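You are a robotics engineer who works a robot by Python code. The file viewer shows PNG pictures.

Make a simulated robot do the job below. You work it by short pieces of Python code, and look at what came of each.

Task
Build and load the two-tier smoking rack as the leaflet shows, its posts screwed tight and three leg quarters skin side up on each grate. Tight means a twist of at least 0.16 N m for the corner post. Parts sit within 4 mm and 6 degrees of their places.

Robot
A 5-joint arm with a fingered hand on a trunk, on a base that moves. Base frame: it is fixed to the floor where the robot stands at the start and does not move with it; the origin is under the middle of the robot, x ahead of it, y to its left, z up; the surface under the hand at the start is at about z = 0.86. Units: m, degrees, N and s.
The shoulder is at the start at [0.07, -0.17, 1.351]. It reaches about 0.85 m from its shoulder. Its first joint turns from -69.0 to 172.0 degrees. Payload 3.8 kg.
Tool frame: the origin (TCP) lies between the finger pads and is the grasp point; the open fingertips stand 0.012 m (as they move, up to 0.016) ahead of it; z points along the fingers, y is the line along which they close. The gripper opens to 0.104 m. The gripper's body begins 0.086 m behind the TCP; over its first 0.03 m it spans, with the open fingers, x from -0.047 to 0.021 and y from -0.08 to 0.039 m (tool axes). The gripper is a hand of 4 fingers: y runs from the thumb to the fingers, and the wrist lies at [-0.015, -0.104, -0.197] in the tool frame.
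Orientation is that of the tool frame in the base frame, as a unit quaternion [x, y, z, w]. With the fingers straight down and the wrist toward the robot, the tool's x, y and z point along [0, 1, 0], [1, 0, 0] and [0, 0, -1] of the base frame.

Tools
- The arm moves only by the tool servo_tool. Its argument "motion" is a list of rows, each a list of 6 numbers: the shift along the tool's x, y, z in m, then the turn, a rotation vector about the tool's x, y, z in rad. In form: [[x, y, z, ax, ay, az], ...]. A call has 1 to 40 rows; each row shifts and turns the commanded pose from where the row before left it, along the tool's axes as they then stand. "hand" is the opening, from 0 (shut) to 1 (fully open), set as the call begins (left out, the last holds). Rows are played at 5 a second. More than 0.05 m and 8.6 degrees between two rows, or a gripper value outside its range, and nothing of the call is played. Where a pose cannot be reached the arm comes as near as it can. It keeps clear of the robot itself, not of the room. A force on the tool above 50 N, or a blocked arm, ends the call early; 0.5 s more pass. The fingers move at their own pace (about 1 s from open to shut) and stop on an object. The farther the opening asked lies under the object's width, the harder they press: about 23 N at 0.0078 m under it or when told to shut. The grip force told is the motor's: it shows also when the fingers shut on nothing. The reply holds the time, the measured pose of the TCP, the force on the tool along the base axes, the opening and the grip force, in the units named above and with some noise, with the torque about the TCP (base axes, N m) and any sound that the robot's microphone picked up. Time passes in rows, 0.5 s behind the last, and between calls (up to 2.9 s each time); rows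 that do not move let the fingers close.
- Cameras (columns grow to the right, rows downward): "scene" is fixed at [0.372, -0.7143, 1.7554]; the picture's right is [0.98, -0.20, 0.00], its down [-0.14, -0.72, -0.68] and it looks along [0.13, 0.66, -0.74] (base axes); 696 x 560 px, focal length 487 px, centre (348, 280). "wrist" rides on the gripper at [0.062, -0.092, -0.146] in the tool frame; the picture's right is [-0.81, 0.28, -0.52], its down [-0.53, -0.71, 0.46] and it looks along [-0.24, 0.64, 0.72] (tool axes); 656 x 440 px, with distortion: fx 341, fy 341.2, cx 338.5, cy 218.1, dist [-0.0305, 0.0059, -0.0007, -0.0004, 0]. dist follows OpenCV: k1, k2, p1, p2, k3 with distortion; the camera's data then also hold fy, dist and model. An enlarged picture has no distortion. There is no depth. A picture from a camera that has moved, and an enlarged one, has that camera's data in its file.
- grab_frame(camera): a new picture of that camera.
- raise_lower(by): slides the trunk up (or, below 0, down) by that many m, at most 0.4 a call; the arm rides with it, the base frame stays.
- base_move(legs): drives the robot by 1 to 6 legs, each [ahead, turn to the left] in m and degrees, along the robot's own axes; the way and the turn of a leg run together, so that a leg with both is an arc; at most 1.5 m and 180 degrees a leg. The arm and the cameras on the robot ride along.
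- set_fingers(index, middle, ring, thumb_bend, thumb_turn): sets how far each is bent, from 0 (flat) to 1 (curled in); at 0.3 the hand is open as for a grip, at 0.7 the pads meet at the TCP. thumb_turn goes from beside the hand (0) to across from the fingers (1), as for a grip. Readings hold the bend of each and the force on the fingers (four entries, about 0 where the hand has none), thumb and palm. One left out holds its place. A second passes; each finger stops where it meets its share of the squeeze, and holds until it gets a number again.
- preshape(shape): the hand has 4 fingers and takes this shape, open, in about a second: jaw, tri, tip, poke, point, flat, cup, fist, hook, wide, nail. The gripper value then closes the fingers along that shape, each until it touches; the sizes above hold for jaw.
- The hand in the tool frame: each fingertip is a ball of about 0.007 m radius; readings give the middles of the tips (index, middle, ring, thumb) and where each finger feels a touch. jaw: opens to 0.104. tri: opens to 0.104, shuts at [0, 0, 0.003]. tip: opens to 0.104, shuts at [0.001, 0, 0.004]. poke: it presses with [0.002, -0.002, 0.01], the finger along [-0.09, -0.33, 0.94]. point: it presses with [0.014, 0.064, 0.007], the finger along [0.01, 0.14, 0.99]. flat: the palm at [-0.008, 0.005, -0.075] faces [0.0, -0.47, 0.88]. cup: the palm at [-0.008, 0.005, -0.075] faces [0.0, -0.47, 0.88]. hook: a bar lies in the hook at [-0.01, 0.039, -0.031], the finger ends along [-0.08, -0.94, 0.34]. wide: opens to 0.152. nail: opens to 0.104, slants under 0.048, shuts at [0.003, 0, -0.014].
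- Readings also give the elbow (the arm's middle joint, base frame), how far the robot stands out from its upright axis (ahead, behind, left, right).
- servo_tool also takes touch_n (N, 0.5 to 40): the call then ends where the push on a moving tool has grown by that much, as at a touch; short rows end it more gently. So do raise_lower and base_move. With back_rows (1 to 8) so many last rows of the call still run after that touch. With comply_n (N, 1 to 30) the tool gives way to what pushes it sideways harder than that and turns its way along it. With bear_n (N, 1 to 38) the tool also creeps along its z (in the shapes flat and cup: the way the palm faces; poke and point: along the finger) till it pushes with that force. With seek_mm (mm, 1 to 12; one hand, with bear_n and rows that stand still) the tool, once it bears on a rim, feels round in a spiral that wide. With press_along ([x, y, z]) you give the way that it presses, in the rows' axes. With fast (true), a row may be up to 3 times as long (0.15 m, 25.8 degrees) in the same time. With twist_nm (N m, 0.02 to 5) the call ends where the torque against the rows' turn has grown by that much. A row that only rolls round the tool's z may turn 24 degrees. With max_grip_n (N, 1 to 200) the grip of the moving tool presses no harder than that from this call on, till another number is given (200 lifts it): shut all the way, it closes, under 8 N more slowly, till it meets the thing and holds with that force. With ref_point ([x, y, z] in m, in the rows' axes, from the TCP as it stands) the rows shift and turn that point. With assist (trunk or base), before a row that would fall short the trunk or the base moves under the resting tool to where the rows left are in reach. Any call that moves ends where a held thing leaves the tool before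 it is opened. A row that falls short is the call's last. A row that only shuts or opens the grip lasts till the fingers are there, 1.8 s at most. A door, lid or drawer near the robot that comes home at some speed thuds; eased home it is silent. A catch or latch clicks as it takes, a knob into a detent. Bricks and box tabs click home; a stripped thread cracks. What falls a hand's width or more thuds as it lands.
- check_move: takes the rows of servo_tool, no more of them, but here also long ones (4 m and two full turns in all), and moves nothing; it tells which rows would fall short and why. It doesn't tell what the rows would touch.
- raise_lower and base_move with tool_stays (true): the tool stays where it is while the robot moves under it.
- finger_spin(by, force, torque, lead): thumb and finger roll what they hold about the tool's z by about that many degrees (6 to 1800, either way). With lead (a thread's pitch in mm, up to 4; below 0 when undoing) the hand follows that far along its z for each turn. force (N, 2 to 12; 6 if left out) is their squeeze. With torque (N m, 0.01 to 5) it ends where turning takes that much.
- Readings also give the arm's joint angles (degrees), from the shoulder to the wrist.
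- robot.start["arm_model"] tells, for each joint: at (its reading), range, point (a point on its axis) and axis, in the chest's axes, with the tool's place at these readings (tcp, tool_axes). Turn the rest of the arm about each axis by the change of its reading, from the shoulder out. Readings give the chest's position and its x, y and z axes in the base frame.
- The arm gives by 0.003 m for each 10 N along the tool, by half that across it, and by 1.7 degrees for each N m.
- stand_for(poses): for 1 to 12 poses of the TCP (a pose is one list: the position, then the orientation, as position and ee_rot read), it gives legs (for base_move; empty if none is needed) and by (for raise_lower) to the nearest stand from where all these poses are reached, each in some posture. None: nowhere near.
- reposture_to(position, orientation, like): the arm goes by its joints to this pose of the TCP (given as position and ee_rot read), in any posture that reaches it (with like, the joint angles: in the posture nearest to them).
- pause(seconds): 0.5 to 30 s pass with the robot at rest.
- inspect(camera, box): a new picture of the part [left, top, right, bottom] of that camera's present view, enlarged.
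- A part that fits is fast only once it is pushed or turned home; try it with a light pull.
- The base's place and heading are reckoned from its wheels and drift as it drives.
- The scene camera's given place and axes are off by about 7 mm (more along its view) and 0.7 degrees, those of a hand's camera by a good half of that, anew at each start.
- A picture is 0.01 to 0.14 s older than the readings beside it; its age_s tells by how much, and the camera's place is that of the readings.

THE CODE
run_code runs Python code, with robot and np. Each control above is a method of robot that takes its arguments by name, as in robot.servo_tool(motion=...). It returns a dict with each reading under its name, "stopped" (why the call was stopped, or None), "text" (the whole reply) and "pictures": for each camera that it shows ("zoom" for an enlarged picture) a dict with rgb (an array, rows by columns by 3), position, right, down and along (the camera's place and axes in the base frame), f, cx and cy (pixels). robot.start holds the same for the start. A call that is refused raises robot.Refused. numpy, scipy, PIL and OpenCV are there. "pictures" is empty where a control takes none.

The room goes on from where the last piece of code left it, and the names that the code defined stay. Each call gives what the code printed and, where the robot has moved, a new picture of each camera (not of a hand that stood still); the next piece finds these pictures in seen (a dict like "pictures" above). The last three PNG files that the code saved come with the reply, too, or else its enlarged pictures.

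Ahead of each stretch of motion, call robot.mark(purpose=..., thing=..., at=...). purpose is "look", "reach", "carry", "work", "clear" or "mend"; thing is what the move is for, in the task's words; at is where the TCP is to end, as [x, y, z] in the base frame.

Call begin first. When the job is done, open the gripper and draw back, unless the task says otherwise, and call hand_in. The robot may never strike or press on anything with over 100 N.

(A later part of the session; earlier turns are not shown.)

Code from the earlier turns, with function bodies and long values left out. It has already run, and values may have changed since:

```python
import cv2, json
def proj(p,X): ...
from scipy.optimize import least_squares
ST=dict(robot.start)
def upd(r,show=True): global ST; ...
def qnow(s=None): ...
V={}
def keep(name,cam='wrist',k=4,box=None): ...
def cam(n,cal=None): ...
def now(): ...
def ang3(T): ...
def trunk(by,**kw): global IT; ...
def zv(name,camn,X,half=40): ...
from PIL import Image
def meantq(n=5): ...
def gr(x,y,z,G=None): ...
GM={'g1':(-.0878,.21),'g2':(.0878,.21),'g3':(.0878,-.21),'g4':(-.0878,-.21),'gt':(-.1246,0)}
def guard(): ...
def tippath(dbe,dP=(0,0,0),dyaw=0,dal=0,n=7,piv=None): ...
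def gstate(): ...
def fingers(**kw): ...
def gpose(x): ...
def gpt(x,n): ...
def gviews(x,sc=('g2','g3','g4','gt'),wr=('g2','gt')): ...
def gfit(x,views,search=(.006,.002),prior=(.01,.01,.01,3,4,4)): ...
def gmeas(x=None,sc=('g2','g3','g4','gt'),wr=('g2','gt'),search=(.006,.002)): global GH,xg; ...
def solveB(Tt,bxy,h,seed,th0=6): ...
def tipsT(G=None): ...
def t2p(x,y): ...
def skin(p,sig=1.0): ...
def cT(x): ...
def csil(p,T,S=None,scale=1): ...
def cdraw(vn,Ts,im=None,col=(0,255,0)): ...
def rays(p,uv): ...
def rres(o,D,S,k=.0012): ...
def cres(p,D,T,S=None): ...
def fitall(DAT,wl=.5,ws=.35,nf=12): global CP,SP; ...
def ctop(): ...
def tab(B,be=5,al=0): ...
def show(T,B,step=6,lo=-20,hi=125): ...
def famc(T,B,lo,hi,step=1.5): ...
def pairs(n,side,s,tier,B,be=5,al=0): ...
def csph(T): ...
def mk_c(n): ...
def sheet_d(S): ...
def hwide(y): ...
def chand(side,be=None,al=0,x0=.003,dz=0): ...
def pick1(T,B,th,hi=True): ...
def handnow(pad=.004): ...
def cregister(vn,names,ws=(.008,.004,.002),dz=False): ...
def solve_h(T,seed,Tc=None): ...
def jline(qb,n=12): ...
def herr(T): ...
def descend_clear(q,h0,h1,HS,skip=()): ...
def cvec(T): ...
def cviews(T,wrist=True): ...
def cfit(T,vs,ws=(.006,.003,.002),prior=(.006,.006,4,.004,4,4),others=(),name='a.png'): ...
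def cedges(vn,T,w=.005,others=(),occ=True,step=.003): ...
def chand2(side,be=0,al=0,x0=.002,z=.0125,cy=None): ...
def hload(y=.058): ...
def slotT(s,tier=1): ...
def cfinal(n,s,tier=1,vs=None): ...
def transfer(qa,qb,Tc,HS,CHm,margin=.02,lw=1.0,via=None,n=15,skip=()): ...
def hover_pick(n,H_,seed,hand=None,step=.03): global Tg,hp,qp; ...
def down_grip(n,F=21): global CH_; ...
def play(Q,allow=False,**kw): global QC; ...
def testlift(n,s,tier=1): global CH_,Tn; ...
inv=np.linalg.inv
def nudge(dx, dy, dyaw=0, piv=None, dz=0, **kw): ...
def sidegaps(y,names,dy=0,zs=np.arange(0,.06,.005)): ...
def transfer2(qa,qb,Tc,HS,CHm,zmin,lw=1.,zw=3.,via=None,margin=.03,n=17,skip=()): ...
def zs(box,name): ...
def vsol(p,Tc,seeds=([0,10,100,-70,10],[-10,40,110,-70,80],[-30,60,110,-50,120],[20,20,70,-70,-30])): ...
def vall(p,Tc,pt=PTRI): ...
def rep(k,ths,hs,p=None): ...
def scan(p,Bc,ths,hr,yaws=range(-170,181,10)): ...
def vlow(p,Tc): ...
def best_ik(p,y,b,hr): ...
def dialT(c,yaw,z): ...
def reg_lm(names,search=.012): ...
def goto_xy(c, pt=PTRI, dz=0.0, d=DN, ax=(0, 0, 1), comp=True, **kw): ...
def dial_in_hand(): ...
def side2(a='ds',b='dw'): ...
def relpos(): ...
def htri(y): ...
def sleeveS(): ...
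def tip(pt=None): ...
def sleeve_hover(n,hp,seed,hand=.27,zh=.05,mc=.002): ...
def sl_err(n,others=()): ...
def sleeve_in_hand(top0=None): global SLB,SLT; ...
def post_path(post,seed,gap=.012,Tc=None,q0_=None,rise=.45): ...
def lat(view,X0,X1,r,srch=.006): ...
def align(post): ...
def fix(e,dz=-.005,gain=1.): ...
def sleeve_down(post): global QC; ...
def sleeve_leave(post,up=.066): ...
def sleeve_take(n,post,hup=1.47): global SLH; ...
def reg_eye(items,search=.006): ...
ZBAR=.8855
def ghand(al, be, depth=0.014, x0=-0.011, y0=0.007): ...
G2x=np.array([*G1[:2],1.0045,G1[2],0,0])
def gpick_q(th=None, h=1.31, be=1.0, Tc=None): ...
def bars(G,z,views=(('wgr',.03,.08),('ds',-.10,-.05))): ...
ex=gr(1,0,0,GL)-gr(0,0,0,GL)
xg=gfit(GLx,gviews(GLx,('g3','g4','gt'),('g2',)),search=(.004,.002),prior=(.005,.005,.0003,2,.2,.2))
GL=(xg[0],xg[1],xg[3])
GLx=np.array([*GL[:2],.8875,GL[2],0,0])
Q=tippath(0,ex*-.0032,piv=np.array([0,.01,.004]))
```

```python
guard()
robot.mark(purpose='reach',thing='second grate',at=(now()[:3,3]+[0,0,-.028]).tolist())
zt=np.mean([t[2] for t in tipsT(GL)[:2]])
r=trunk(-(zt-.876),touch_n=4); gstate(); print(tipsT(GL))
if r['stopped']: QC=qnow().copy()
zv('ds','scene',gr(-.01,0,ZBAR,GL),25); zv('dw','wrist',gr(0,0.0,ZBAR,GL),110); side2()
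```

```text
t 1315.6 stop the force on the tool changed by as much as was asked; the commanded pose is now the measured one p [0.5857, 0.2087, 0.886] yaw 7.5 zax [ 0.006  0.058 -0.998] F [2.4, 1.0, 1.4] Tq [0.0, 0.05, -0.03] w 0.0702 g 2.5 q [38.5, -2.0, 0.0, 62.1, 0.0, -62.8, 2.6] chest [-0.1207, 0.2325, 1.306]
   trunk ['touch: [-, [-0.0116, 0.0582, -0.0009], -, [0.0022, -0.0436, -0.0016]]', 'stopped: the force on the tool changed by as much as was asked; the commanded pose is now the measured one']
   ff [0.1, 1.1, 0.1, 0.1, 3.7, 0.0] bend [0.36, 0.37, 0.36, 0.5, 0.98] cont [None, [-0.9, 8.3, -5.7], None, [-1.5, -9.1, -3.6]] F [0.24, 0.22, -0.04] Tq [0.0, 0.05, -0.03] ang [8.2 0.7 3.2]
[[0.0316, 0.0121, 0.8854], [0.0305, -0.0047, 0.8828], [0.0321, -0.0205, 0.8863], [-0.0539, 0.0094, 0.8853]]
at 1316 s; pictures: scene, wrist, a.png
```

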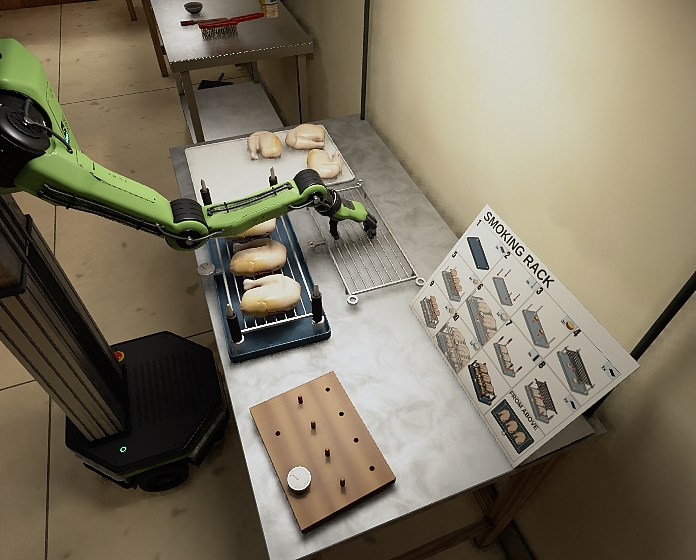

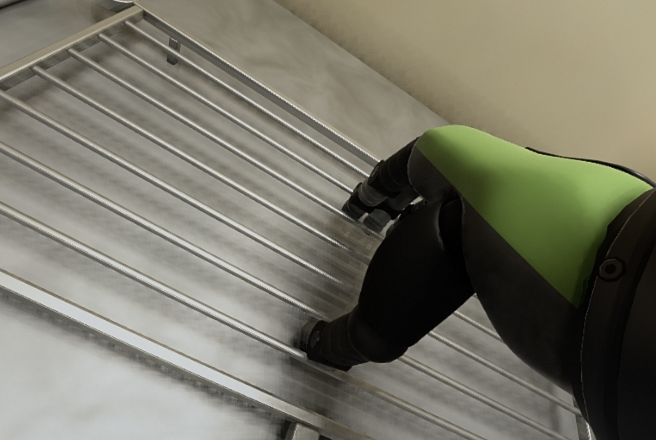

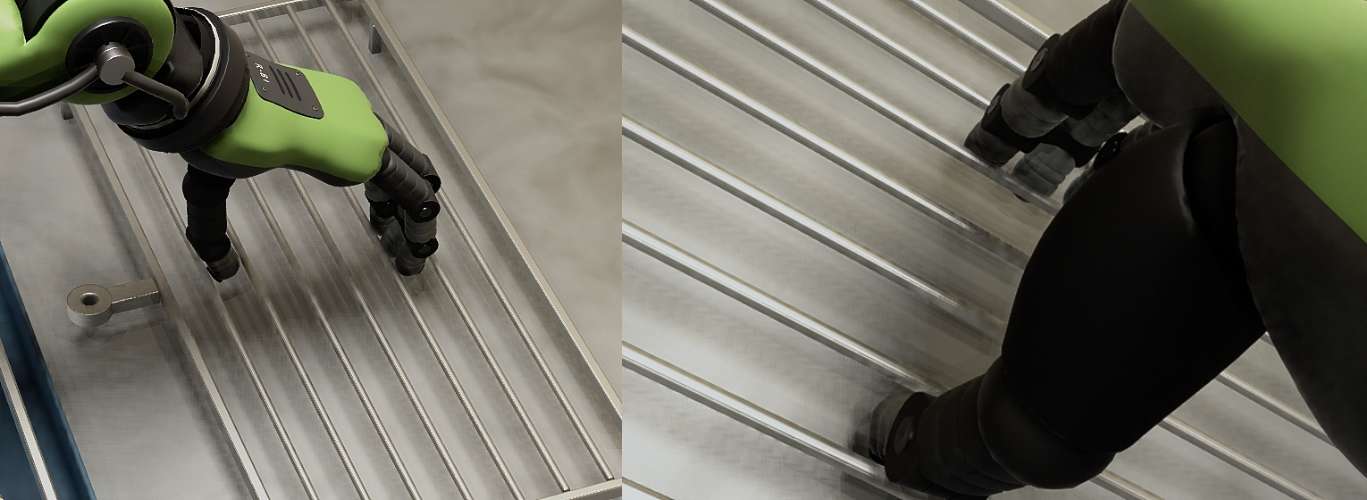

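```python
def gzoom():
    ims=[]
    for X in(gr(-.053,.008,ZBAR+.008,GL),gr(.033,-.01,ZBAR+.008,GL)):
        acc=None
        for i in range(3):
            zv('ds','scene',X,25); p=cam('ds'); u=proj(p,X)[0]; k=3.6
            im=cv2.warpAffine(p['rgb'].astype(np.float32),np.array([[k,0,330-k*u[0]],[0,k,300-k*u[1]]]),(660,600),flags=cv2.INTER_CUBIC); acc=im if acc is None else acc+im
        ims.append(np.clip((np.clip(acc/3,0,255)/255)**.6*255,0,255).astype(np.uint8))
    Image.fromarray(np.hstack(ims)).save('a.png')
gzoom()
zv('dw','wrist',gr(.033,0,ZBAR,GL),45); Image.fromarray(np.clip((V['dw']['rgb']/255.)**.55*255,0,255).astype(np.uint8)).save('b.png')
```

```text
at 1316 s; pictures: a.png, b.png
```

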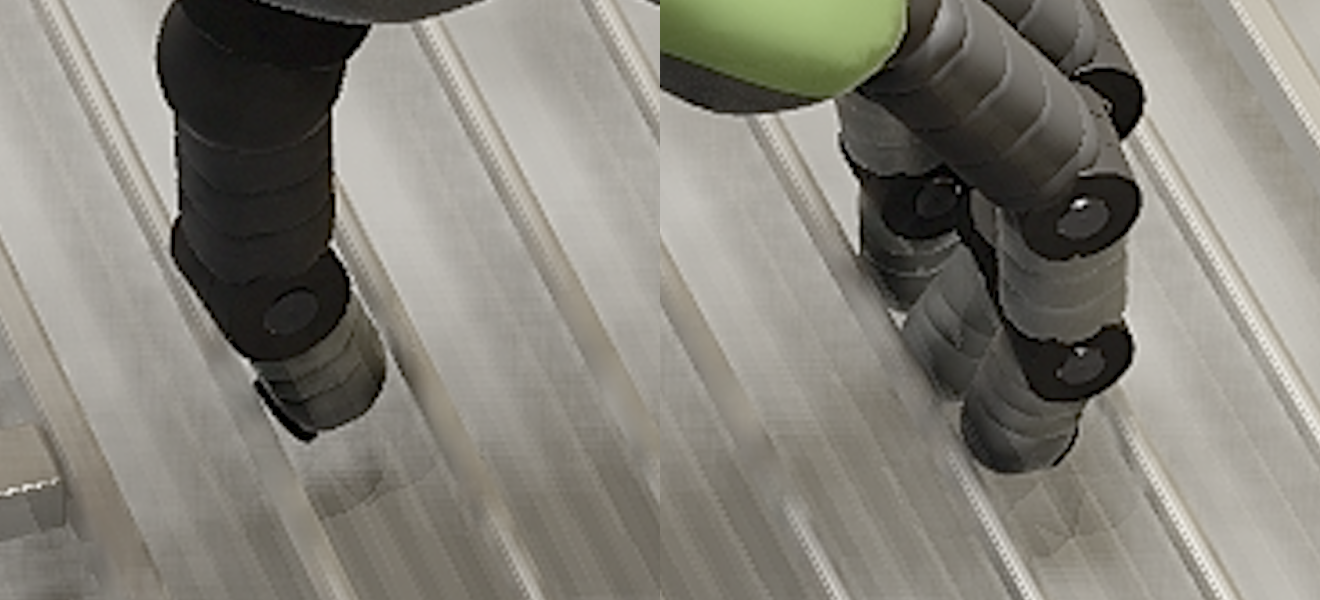

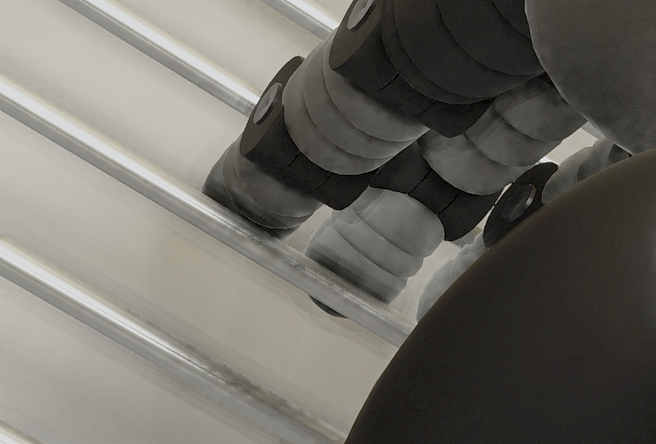

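```python
guard()
r=fingers(index=.62,middle=.62,ring=.62,thumb_bend=.68)
r=trunk(-.010,touch_n=14); gstate(); print(tipsT(GL))
if r['stopped']: QC=qnow().copy()
gzoom()
```

```text
t 1316.5 None tips [[8.6, 47.3, 4.9], [-11.5, 48.7, 3.6], [-30.1, 46.6, 1.9], [2.3, -32.2, 3.0]] F [2.7, -0.5, 0.1]
   ff [3.2, 3.2, 3.3, 0.0, 4.7, 0.1] bend [0.38, 0.39, 0.39, 0.49, 0.99] cont [[0.6, -4.8, -5.2], [0.7, -1.1, -3.8], [-0.5, -3.9, -2.8], [-0.2, 5.4, -2.8]] F [2.24, 0.28, 0.4] Tq [0.0, -0.05, 0.04] ang [8.4 0.7 3.2]
t 1317.9 stop None p [0.5862, 0.2072, 0.8837] yaw 7.9 zax [ 0.033  0.059 -0.998] F [-0.5, 0.0, 8.7] Tq [0.01, -0.54, 0.07] w 0.0645 g 9.7 q [38.0, -2.1, 0.0, 63.6, 0.0, -62.4, 2.4] chest [-0.123, 0.2317, 1.294]
   trunk ['touch: [[0.0106, 0.0433, -0.0008], [-0.0107, 0.0613, -0.003], [-0.0312, 0.0428, -0.002], [0.0025, -0.0275, -0.003]]']
   ff [2.7, 10.8, 2.7, 0.0, 3.8, 0.0] bend [0.38, 0.39, 0.39, 0.49, 0.99] cont [[2.0, -4.0, -5.7], [0.8, 14.5, -6.0], [0.8, -4.3, -3.7], [0.2, 4.7, -6.0]] F [2.24, 0.28, 0.4] Tq [0.01, -0.54, 0.07] ang [8.4 2.2 3.2]
[[0.03, 0.0156, 0.8785], [0.0296, -0.0046, 0.8793], [0.0299, -0.0251, 0.8795], [-0.0495, 0.0089, 0.8771]]
at 1318 s; pictures: scene, wrist, a.png
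```

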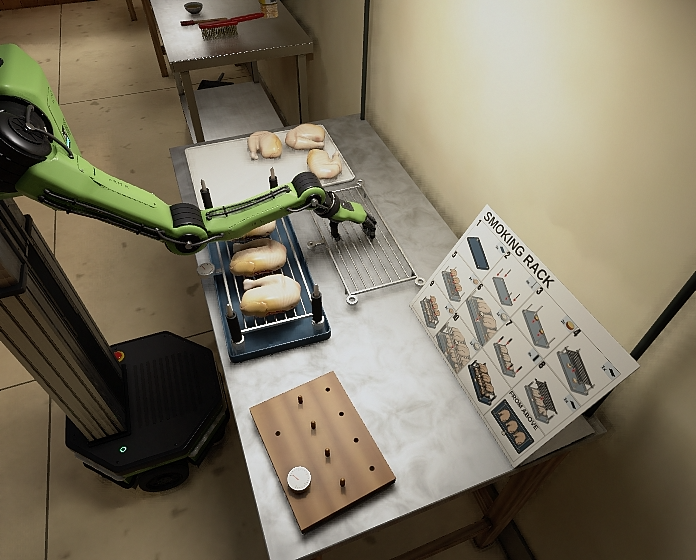

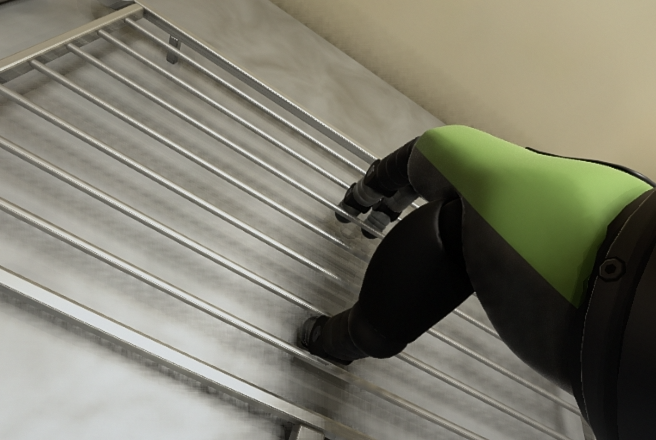

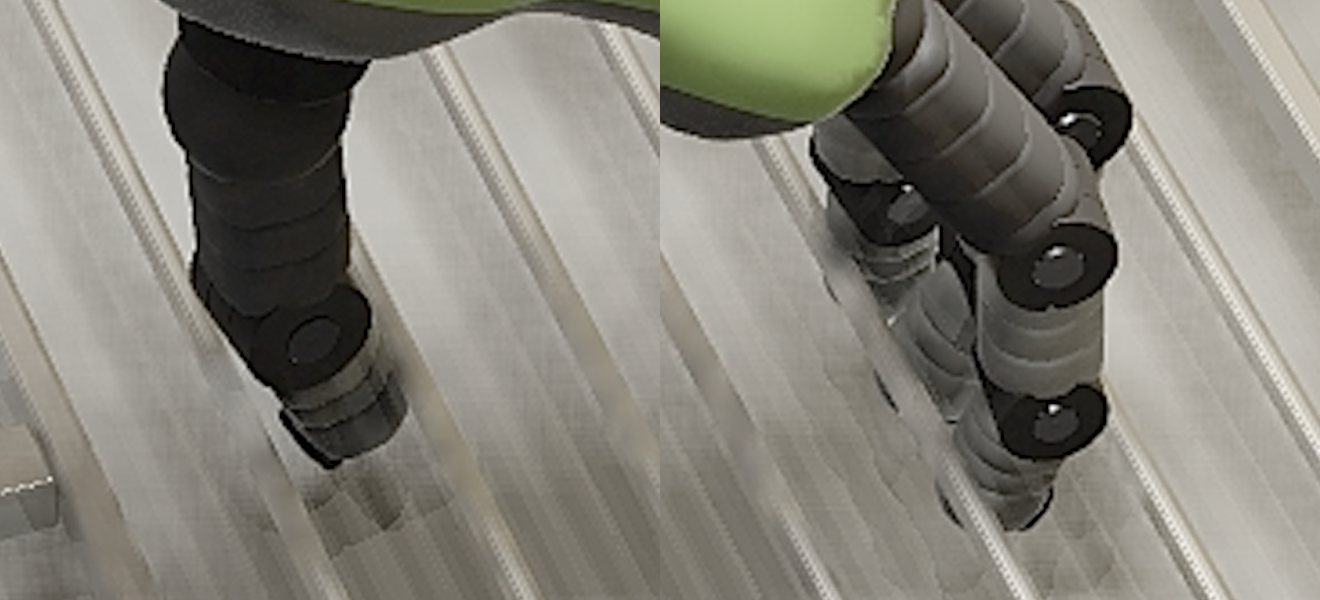

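```python
guard()
robot.mark(purpose='mend',thing='second grate',at=(now()[:3,3]+[0,0,-.007]).tolist())
r=fingers(index=.36,middle=.365,ring=.36,thumb_bend=.485)
r=trunk(.030,touch_n=16); gstate(); print(tipsT(GL))
r=fingers(middle=1.0)
print(tipsT(GL),ang3(now()))
xg=gfit(GLx,gviews(GLx,('g3','g4','gt'),('g2',)),search=(.005,.002),prior=(.005,.005,.0003,2,.2,.2))
```

```text
t 1319.1 None tips [[8.5, 51.0, 5.6], [-10.2, 48.0, 2.8], [-32.0, 50.9, 1.9], [2.0, -32.6, 3.0]] F [-1.7, 2.7, 9.4]
   ff [0.0, 12.7, 0.0, 0.0, 6.8, 0.1] bend [0.36, 0.39, 0.36, 0.49, 0.99] cont [None, [0.3, 10.2, -6.9], None, [-0.5, -12.1, -10.1]] F [-0.72, 1.33, 9.03] Tq [-0.04, -0.45, -0.03] ang [8.2 1.9 3.2]
t 1321.3 stop the held thing left the tool; the commanded pose is now the measured one p [0.5853, 0.2091, 0.8991] yaw 7.7 zax [ 0.003  0.055 -0.998] F [0.3, -1.1, 2.6] Tq [-0.06, 0.15, -0.01] w 0.0769 g 1.2 q [38.5, -2.1, 0.0, 61.8, 0.0, -62.7, 2.6] chest [-0.1213, 0.2303, 1.3192]
   trunk ['touch: [-, -, -, [-0.0041, -0.0452, 0.0103]]', 'stopped: the held thing left the tool; the commanded pose is now the measured one']
   ff [0.0, 0.0, 0.0, 0.1, 2.6, 0.0] bend [0.36, 0.36, 0.36, 0.46, 0.98] cont [None, None, None, [-5.7, -4.1, 9.0]] F [-0.72, 1.33, 9.03] Tq [-0.06, 0.15, -0.01] ang [8.3 0.6 3.2]
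[[0.0298, 0.0148, 0.895], [0.0312, -0.0044, 0.8957], [0.0309, -0.0237, 0.896], [-0.0612, 0.0083, 0.8974]]
t 1322.1 None tips [[7.1, 49.5, 4.9], [-11.3, 42.9, 4.4], [-30.4, 50.6, 0.4], [1.6, -41.1, 1.3]] F [1.9, 0.1, 2.3]
   ff [0.0, 2.2, 0.0, 0.0, 2.3, 0.0] bend [0.36, 0.43, 0.36, 0.46, 0.98] cont [None, [-5.1, -0.1, 7.8], None, [-5.5, -4.1, 9.1]] F [0.47, 0.17, 2.55] Tq [-0.05, 0.08, -0.01] ang [8.2 0.6 3.2]
[[0.0299, 0.0128, 0.8953], [0.0234, -0.0056, 0.8947], [0.0311, -0.0249, 0.8978], [-0.0607, 0.007, 0.8977]] (np.float64(8.225414279760734), np.float64(0.5518911838767511), np.float64(3.151337830134986))
grate [ 0.5948  0.2079  0.8875  8.0754 -0.0056 -0.0653] res mm [ 0.1  0.2 -0.2 -0.1  0.5  0.1 -0.1 -0. ]
at 1322 s; pictures: scene, wrist, t.png
```

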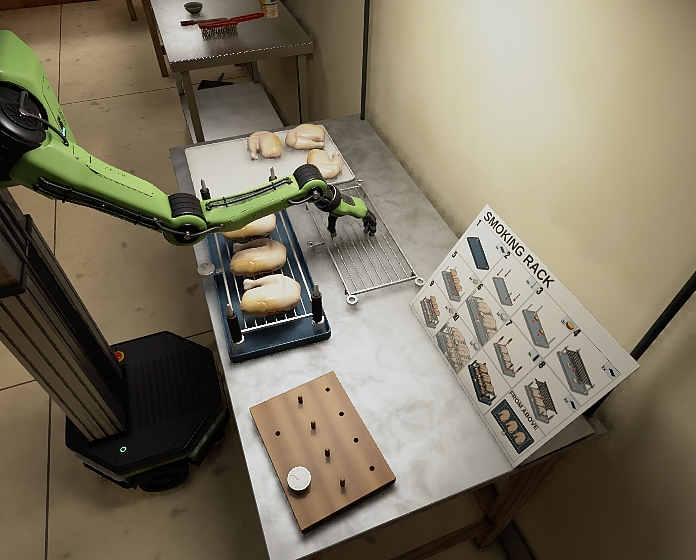

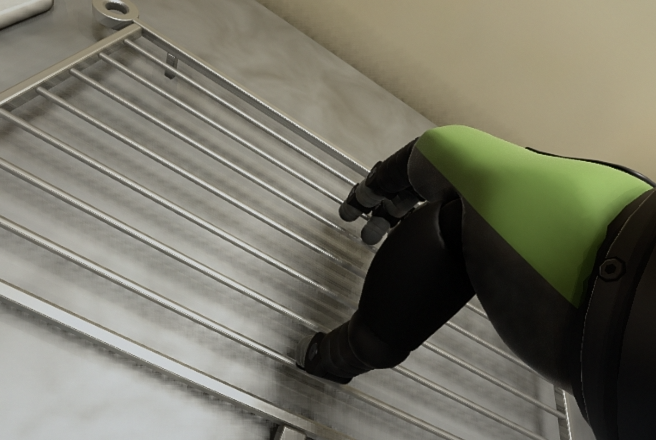

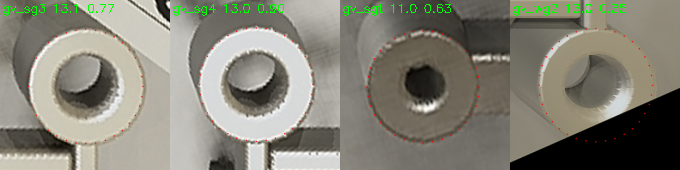

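```python
guard()
GL=(xg[0],xg[1],xg[3]); GLx=np.array([*GL[:2],.8875,GL[2],0,0]); QC=qnow().copy()
r=trunk(.009); gstate()
r=fingers(middle=1.0,thumb_bend=.51)
print(tipsT(GL),ang3(now()))
```

```text
t 1323.1 stop the held thing left the tool; the commanded pose is now the measured one p [0.5857, 0.2082, 0.9065] yaw 7.7 zax [ 0.003  0.055 -0.998] F [-1.2, 1.4, -0.5] Tq [-0.03, 0.0, 0.01] w 0.0778 g 0.1 q [38.3, -2.0, 0.0, 62.5, 0.0, -63.1, 2.6] chest [-0.12, 0.2329, 1.3254]
   trunk ['stopped: the held thing left the tool; the commanded pose is now the measured one']
   ff [0.0, 0.0, 0.1, 0.0, 0.0, 0.0] bend [0.36, 0.47, 0.36, 0.47, 0.98] cont None F [0.47, 0.17, 2.55] Tq [-0.03, 0.0, 0.01] ang [8.2 0.7 3.2]
t 1324.4 None tips [[6.2, 50.8, 4.2], [-9.5, 20.2, 0.3], [-28.7, 50.6, 0.6], [0.9, -33.4, 3.0]] F [0.5, 0.0, 0.2]
   ff [0.0, 0.0, 0.0, 0.0, 0.1, 0.0] bend [0.36, 0.63, 0.36, 0.49, 0.99] cont None F [0.36, 0.07, 0.16] Tq [-0.03, 0.04, -0.01] ang [8.2 0.7 3.2]
[[0.0318, 0.0123, 0.9037], [0.0012, -0.0037, 0.9064], [0.0316, -0.0228, 0.9054], [-0.0524, 0.0067, 0.9036]] (np.float64(8.214319139505044), np.float64(0.650050175370483), np.float64(3.161988193656019))
at 1324 s; pictures: scene, wrist
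```

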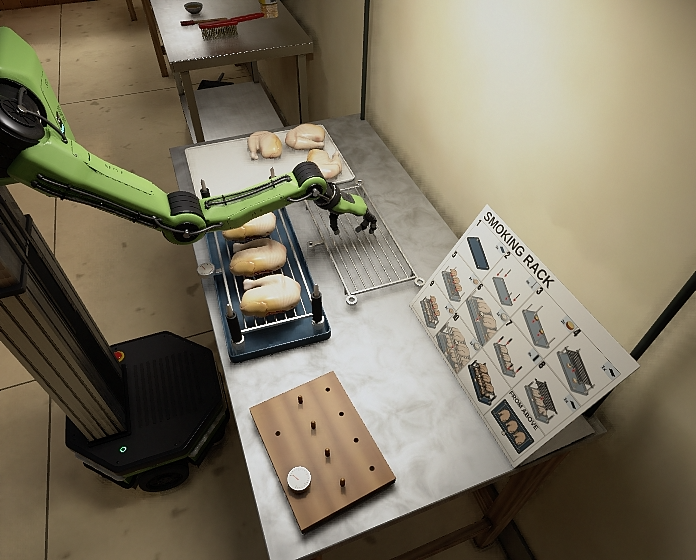

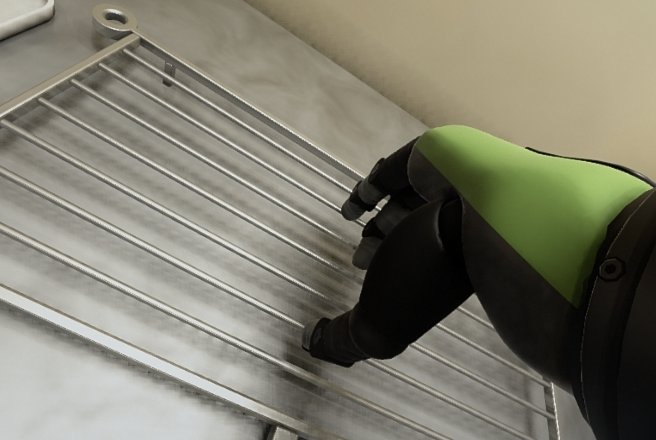

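```python
guard()
for i in range(3):
    if ST['bend'][1]>.9: break
    r=fingers(middle=1.0)
print(tipsT(GL),ang3(now()))
gzoom()
```

```text
t 1325.7 None tips [[6.2, 50.8, 4.2], [-9.5, 0.4, -9.4], [-28.7, 50.6, 0.6], [0.9, -33.4, 3.0]] F [-0.6, 0.1, 0.5]
   ff [0.0, 0.1, 0.0, 0.0, 0.0, 0.1] bend [0.36, 0.76, 0.36, 0.5, 0.99] cont None F [0.46, 0.26, -0.04] Tq [-0.01, 0.0, -0.02] ang [8.2 0.6 3.2]
t 1327.0 None tips [[6.2, 50.8, 4.2], [-9.5, -12.6, -25.8], [-28.7, 50.6, 0.6], [0.9, -33.4, 3.0]] F [0.3, -0.6, -0.1]
   ff [0.0, 0.0, 0.0, 0.0, 0.1, 0.1] bend [0.36, 0.84, 0.36, 0.51, 0.99] cont None F [-0.13, 0.08, -0.06] Tq [-0.01, 0.0, -0.02] ang [8.2 0.6 3.2]
t 1328.3 None tips [[6.2, 50.8, 4.2], [-8.4, -19.4, -40.6], [-28.7, 50.6, 0.6], [0.9, -33.4, 3.0]] F [0.5, 0.9, -1.0]
   ff [0.0, 0.1, 0.0, 0.0, 0.0, 0.0] bend [0.36, 0.91, 0.36, 0.52, 0.99] cont None F [-0.07, 0.22, 0.05] Tq [-0.05, -0.01, -0.01] ang [8.2 0.6 3.2]
[[0.0319, 0.0123, 0.9037], [-0.0388, -0.0049, 0.9468], [0.0318, -0.0227, 0.9053], [-0.0523, 0.0067, 0.9036]] (np.float64(8.214267712498561), np.float64(0.6485390288615706), np.float64(3.1622455891075987))
at 1328 s; pictures: scene, wrist, a.png
```

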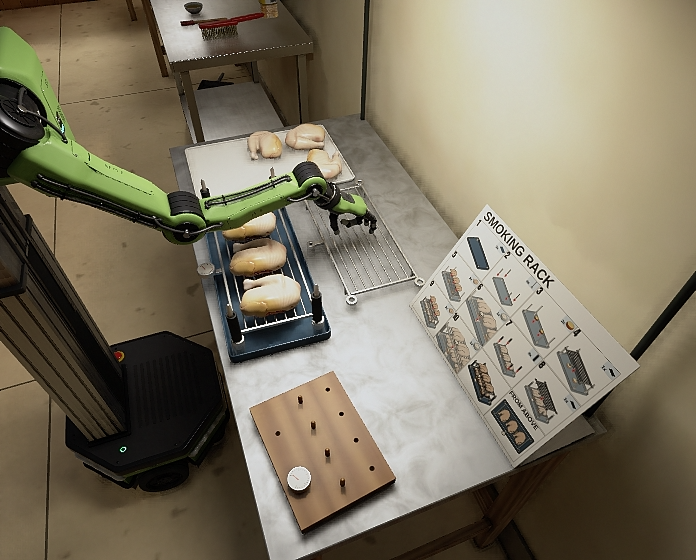

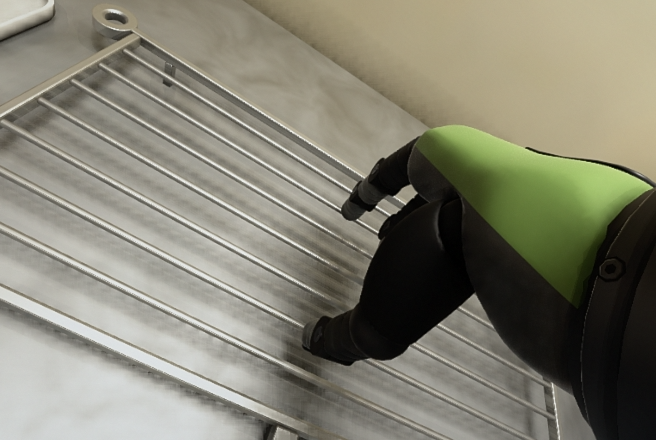

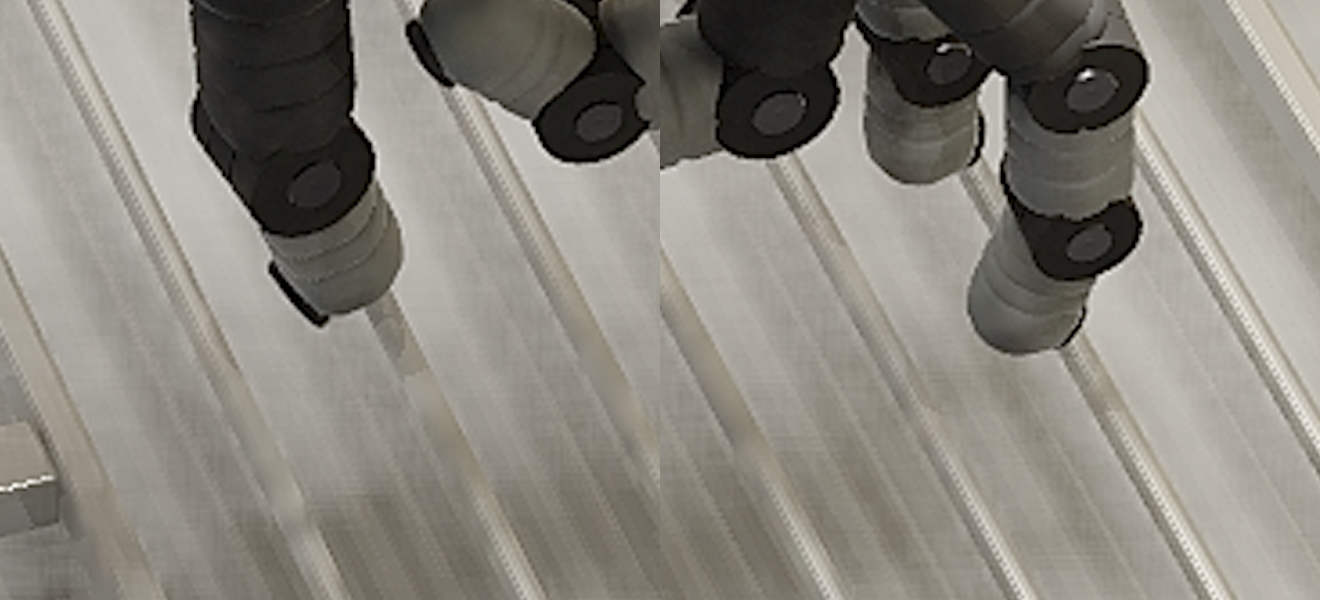

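```python
guard()
robot.mark(purpose='reach',thing='second grate',at=(now()[:3,3]+[0,0,-.031]).tolist())
r=trunk(-(tipsT(GL)[0][2]-.878),touch_n=4); gstate(); print(tipsT(GL))
if r['stopped']: QC=qnow().copy()
assert tipsT(GL)[0][2]<.884
r=fingers(index=.62,ring=.62,thumb_bend=.68)
r=trunk(-(tipsT(GL)[0][2]-.8715+.003),touch_n=9); gstate(); print(tipsT(GL))
if r['stopped']: QC=qnow().copy()
gzoom()
```

```text
t 1330.7 stop None p [0.5841, 0.2071, 0.8822] yaw 7.6 zax [ 0.005  0.057 -0.998] F [-0.9, 0.4, 1.2] Tq [0.0, 0.01, -0.01] w 0.0672 g 1.3 q [38.1, -2.0, 0.0, 62.8, 0.0, -63.2, 2.6] chest [-0.1214, 0.2329, 1.3008]
   trunk ['touch: [-, -, -, [0.0, -0.0263, -0.003]]']
   ff [0.0, 0.1, 0.0, 0.0, 1.1, 0.1] bend [0.36, 0.97, 0.36, 0.55, 1.0] cont [None, None, None, [0.0, 4.5, -6.9]] F [-0.07, 0.22, 0.05] Tq [0.0, 0.01, -0.01] ang [8.2 0.6 3.2]
[[0.031, 0.0123, 0.8788], [-0.032, -0.0055, 0.9343], [0.0309, -0.0228, 0.8804], [-0.0506, 0.0059, 0.8778]]
t 1331.7 None tips [[7.5, 47.3, 3.7], [-8.7, -9.8, -55.4], [-30.6, 46.0, 0.8], [0.0, -30.8, 3.9]] F [2.3, -1.0, -0.7]
   ff [3.2, 0.0, 3.8, 0.0, 5.3, 0.1] bend [0.39, 0.99, 0.4, 0.56, 1.0] cont [[0.5, -3.8, -5.8], None, [-1.7, -2.5, -5.8], [1.6, 3.9, -7.4]] F [0.25, -0.81, -0.03] Tq [0.06, 0.02, 0.12] ang [8.4 0.7 3.2]
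t 1333.0 stop None p [0.5859, 0.2102, 0.8716] yaw 7.8 zax [ 0.006  0.056 -0.998] F [2.1, -0.5, 5.4] Tq [0.01, 0.01, 0.04] w 0.061 g 6.5 q [38.5, -2.1, 0.0, 62.7, 0.0, -63.2, 2.6] chest [-0.1208, 0.2324, 1.2889]
   trunk ['touch: [[0.0098, 0.0428, -0.0134], -, [-0.0321, 0.043, -0.0116], [0.0001, -0.0298, -0.0021]]']
   ff [4.2, 0.0, 1.9, 0.0, 6.4, 0.1] bend [0.39, 1.0, 0.43, 0.57, 1.0] cont [[0.8, -4.1, -17.6], None, [0.1, 2.3, -13.0], [-2.2, -1.6, -5.8]] F [0.25, -0.81, -0.03] Tq [0.01, 0.01, 0.04] ang [8.3 0.9 3.2]
[[0.0297, 0.0164, 0.871], [-0.0253, -0.0063, 0.9304], [0.0236, -0.025, 0.8713], [-0.0454, 0.0094, 0.8698]]
at 1333 s; pictures: scene, wrist, a.png
```

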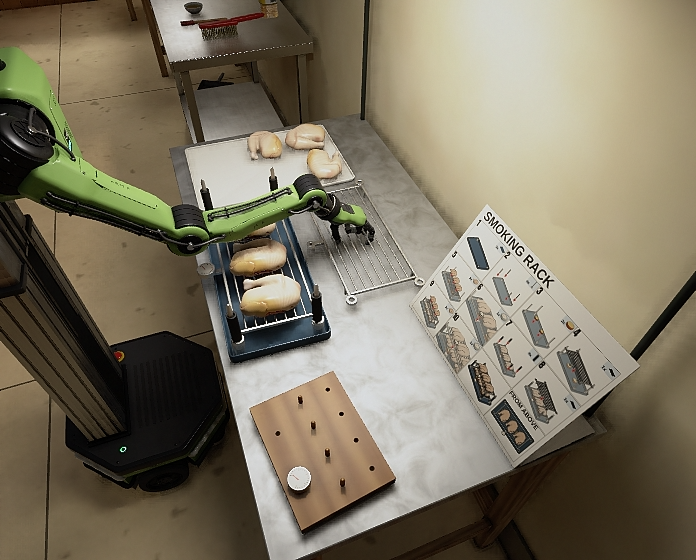

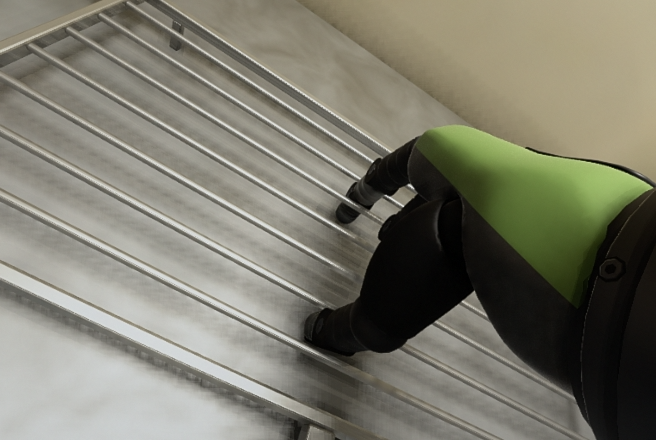

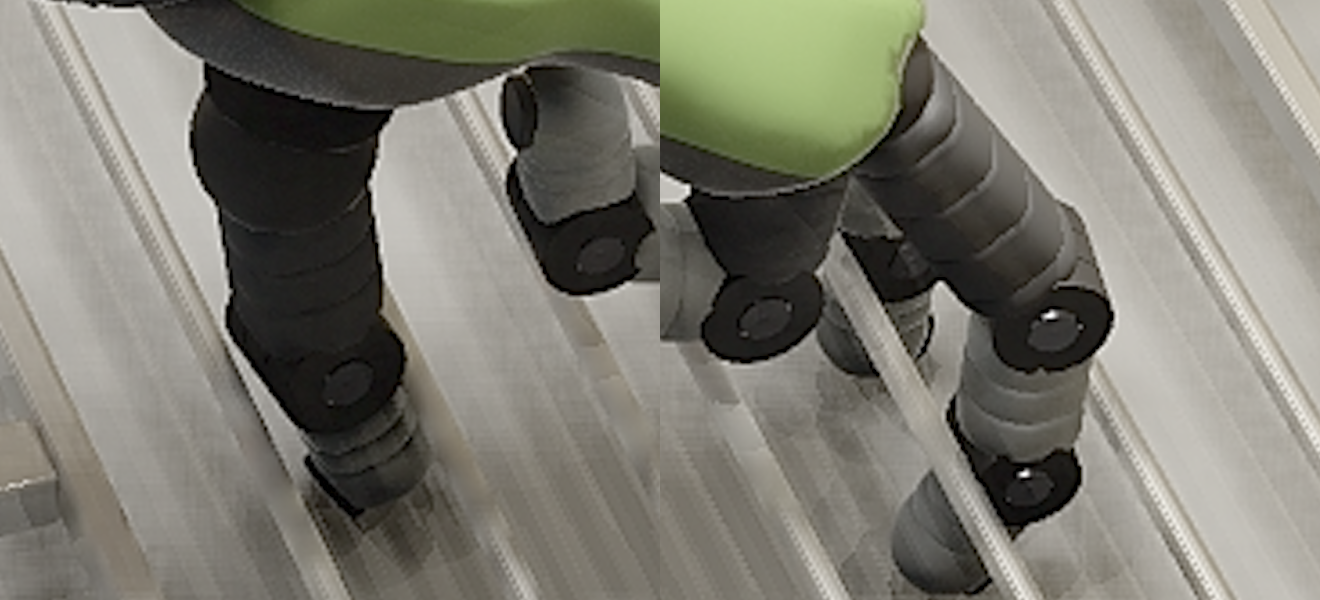

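```python
guard()
r=upd(robot.servo_tool(motion=[[0]*6],max_grip_n=23),False); gstate()
r=fingers(index=.85,ring=.85,thumb_bend=.78)
if ST['finger forces'][4]<17: r=fingers(index=.85,ring=.85,thumb_bend=.78)
xg=gfit(GLx,gviews(GLx,('g3','g4','gt'),()),search=(.005,.002),prior=(.005,.005,.0005,2,.3,.3)); GH=inv(now())@gpose(xg)
Tp=gpose(G2x)@inv(GH)
robot.mark(purpose='carry',thing='second grate',at=Tp[:3,3].tolist())
r=trunk(.012,touch_n=25); gstate()
m=meantq(1); gstate()
xg=gmeas(None,('g3','g4','gt'),())
```

```text
ff [4.1, 0.0, 3.2, 0.1, 6.6, 0.0] bend [0.39, 1.0, 0.44, 0.57, 1.0] cont [[0.1, -4.4, -18.7], None, [-0.8, 0.6, -12.7], [-2.3, -1.0, -5.6]] F [1.54, 0.46, 4.36] Tq [0.0, 0.07, 0.07] ang [8.3 0.7 3.2]
t 1334.5 None tips [[7.3, 46.3, 4.8], [-10.0, -7.2, -57.3], [-30.3, 38.3, 0.9], [1.2, -30.0, 5.5]] F [3.8, -1.6, 5.8]
   ff [7.9, 0.1, 10.5, 0.1, 24.9, 0.1] bend [0.4, 1.0, 0.46, 0.62, 1.0] cont [[1.3, -4.2, -18.8], None, [-1.1, 3.7, -12.4], [-1.4, -0.3, -7.2]] F [2.66, -1.01, 5.3] Tq [0.13, 0.49, 0.17] ang [8.4 0.2 3.3]
grate [0.5936 0.2088 0.8875 7.747  0.0514 0.0521] res mm [-0.1 -0.  -0.  -0.   0.1  0.1]
t 1335.9 stop None p [0.5841, 0.2112, 0.8782] yaw 7.7 zax [-0.004  0.059 -0.998] F [0.2, -0.5, -3.5] Tq [0.16, 0.16, -0.01] w 0.0616 g 12.3 q [38.4, -2.2, 0.0, 62.4, 0.0, -63.5, 2.7] chest [-0.1201, 0.2324, 1.2968]
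   trunk ['touch: [[0.0091, 0.0406, -0.012], -, [-0.0301, 0.0393, -0.0121], [0.0011, -0.0291, -0.0082]]']
   ff [5.3, 0.0, 7.9, 0.1, 11.9, 0.1] bend [0.41, 1.0, 0.48, 0.36, 0.99] cont [[1.4, -3.3, -17.4], None, [-0.9, 3.0, -13.8], [-0.4, 2.9, -13.5]] F [2.66, -1.01, 5.3] Tq [0.16, 0.16, -0.01] ang [8.3 0.2 3.4]
1336.4 [-0.2   0.2  -1.9   0.13  0.13 -0.01] [0. 0. 0. 0. 0. 0.] ['mean force: [0.25, 0.09, -2.71]', 'touch: [[0.009, 0.0409, -0.0121], -, [-0.0295, 0.038, -0.0122], [0.0028, -0.0289, -0.0078]]']
   ff [5.2, 0.0, 7.9, 0.0, 11.7, 0.0] bend [0.41, 1.0, 0.48, 0.36, 0.99] cont [[1.3, -3.0, -17.5], None, [-0.3, 1.7, -13.9], [1.3, 3.1, -13.1]] F [0.25, 0.09, -2.71] Tq [0.13, 0.13, -0.01] ang [8.2 0.4 3.4]
grate [ 0.5908  0.2083  0.892   6.1773 -1.1172 -0.639 ] res mm [-0.  0.  0. -0. -0. -0.]
   eyelets {'g1': [0.481, 0.4076, 0.888], 'g2': [0.6555, 0.4265, 0.8914], 'g3': [0.7006, 0.009, 0.8961], 'g4': [0.5261, -0.0099, 0.8927], 'gt': [0.4669, 0.1949, 0.8896]}
at 1336 s; pictures: scene, wrist, t.png
```

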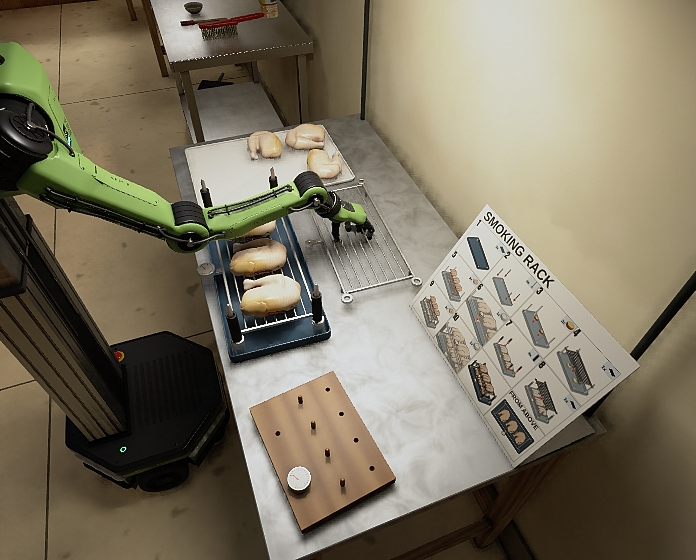

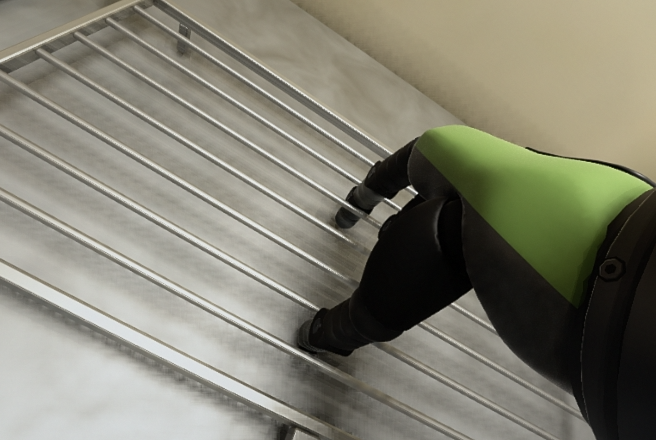

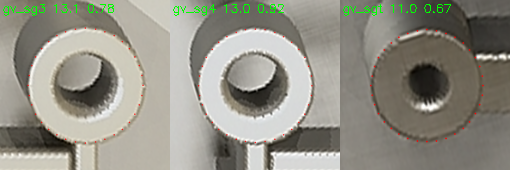

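```python
guard()
r=fingers(index=.85,ring=.85,thumb_bend=.8)
r=trunk(.012,touch_n=25); gstate()
xg=gmeas(None,('g3','g4','gt'),('g2',))
gzoom()
```

```text
t 1337.4 None tips [[6.6, 35.6, 4.6], [-10.0, -7.2, -57.3], [-29.6, 31.4, 1.9], [1.2, -41.2, 2.3]] F [0.1, -0.2, -1.5]
   ff [2.2, 0.0, 5.4, 0.0, 7.4, 0.0] bend [0.47, 1.0, 0.51, 0.48, 1.0] cont [[0.2, -1.7, -8.3], None, [0.5, -0.6, -7.9], [-0.5, 4.5, -7.6]] F [-0.01, 0.0, -2.1] Tq [0.07, 0.01, 0.07] ang [8.3 0.6 3.3]
t 1338.9 stop None p [0.5854, 0.2092, 0.894] yaw 7.6 zax [ 0.     0.058 -0.998] F [-1.0, -0.2, -8.9] Tq [0.07, 0.04, 0.0] w 0.06 g 12.7 q [38.4, -2.1, 0.0, 62.8, 0.0, -63.5, 2.6] chest [-0.1185, 0.2321, 1.3118]
   trunk ['touch: [[0.0075, 0.0348, -0.0042], -, [-0.028, 0.0314, -0.0065], [0.0024, -0.0356, -0.0067]]']
   ff [6.7, 0.0, 6.6, 0.1, 12.7, 0.0] bend [0.47, 1.0, 0.52, 0.5, 0.99] cont [[3.2, -1.2, -9.0], None, [-0.1, 2.0, -8.4], [-0.1, 2.4, -8.7]] F [-0.01, 0.0, -2.1] Tq [0.07, 0.04, 0.0] ang [8.3 0.6 3.2]
grate [ 0.6013  0.2214  0.8884  4.682  -1.4197 -0.2922] res mm [ 0.7 -0.2 -0.6  1.6  0.  -0.5 -0.1  0.1]
   eyelets {'g1': [0.4967, 0.4235, 0.8852], 'g2': [0.6717, 0.4378, 0.8895], 'g3': [0.7059, 0.0192, 0.8917], 'g4': [0.531, 0.0049, 0.8873], 'gt': [0.4772, 0.2112, 0.8853]}
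at 1339 s; pictures: scene, wrist, t.png, a.png
```

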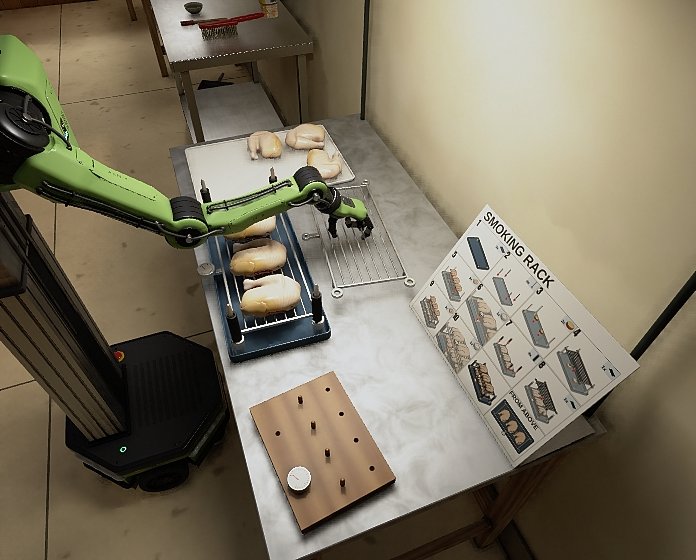

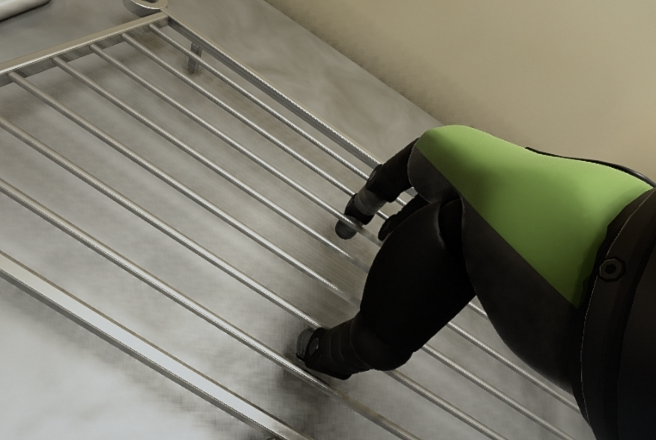

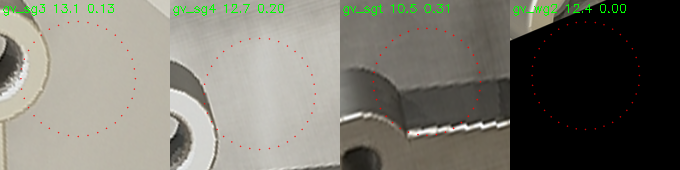

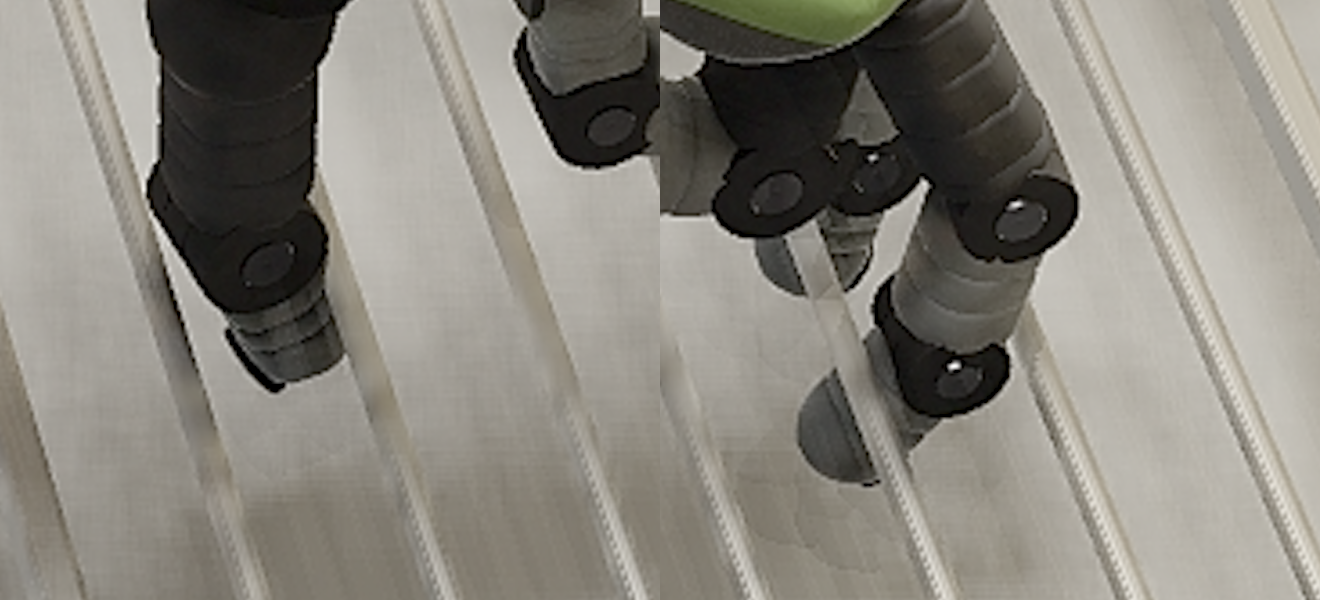

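```python
keep('s_all','scene',2); p=cam('s_all'); k=p['rgb'].shape[1]/696
uvs={'g4':(337,293),'g3':(410,283),'gt':(305,236.5),'g2':(365.5,183.5)}
f=lambda y:np.r_[np.concatenate([(proj(cam('s1x'),gpt(y,n))[0]-u) for n,u in uvs.items()]),(y[2]-.899)*1e3,(y[4]+1)*.3,y[5]*.3]
keep('s1x','scene',1); print(V['s1x']['rgb'].shape)
x=least_squares(f,xg).x; print(x)
xg=gmeas(x,('g2','g3','g4','gt'),(),search=(.007,.003,.002))
print(ST['finger forces'],ST['force'])
```

```text
(560, 696, 3)
[ 0.585   0.2033  0.8991  1.5613  2.1926 -2.4585]
grate [ 0.5845  0.2061  0.9016  1.7813  2.2102 -2.7498] res mm [ 0.  -0.2  0.   0.3  0.1 -1.1 -0.1  0.5]
   eyelets {'g1': [0.4899, 0.413, 0.8949], 'g2': [0.6653, 0.4185, 0.8882], 'g3': [0.6791, -0.0008, 0.9083], 'g4': [0.5038, -0.0063, 0.9151], 'gt': [0.4601, 0.2022, 0.9064]}
[6.7, 0.0, 6.6, 0.1, 12.7, 0.0] [-1.0, -0.2, -8.9]
at 1339 s; pictures: t.png
```

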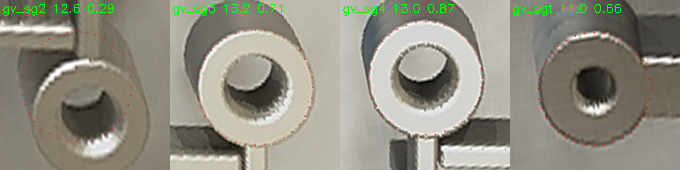

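```python
best=None
for dx in([-.003,0,0,.9,0,0],[-.002,-.003,.003,.6,-1,1]):
    x=gfit(xg+dx,gviews(xg+dx,('g2','g3','g4','gt'),()),search=(.0035,.002))
xg=x; GH=inv(now())@gpose(xg); print({n:gpt(xg,n).round(4).tolist() for n in GM})
keep('wgr','wrist',2)
def gover(vn,x,name='a.png'):
    p=cam(vn); im=np.clip(p['rgb'],0,255).astype(np.uint8).copy(); T=gpose(x)
    for bx in(-.066,-.044,-.022,0,.022,.044,.066):
        P=np.array([[bx,y,-.0015,1] for y in np.linspace(-.19,.19,40)])@T.T
        for u in proj(p,P[:,:3]):
            if np.all(np.abs(u)<3000): cv2.circle(im,(int(u[0]),int(u[1])),2,(255,0,0),-1)
    Image.fromarray(im).save(name)
gover('wgr',xg)
```

```text
grate [ 0.5823  0.2063  0.901   2.4705  3.0223 -2.8522] res mm [ 0.3 -0.1 -0.2  0.3  1.  -1.1 -1.9  0.5]
grate [ 0.5847  0.2057  0.9038  1.7133  1.5344 -2.1719] res mm [-0.  -0.   0.1  0.1 -0.1 -0.1  0.1  0.1]
{'g1': [0.4905, 0.4128, 0.8982], 'g2': [0.666, 0.4181, 0.8935], 'g3': [0.6789, -0.0014, 0.9094], 'g4': [0.5035, -0.0067, 0.9141], 'gt': [0.4602, 0.202, 0.9072]}
at 1339 s; pictures: t.png, a.png
```

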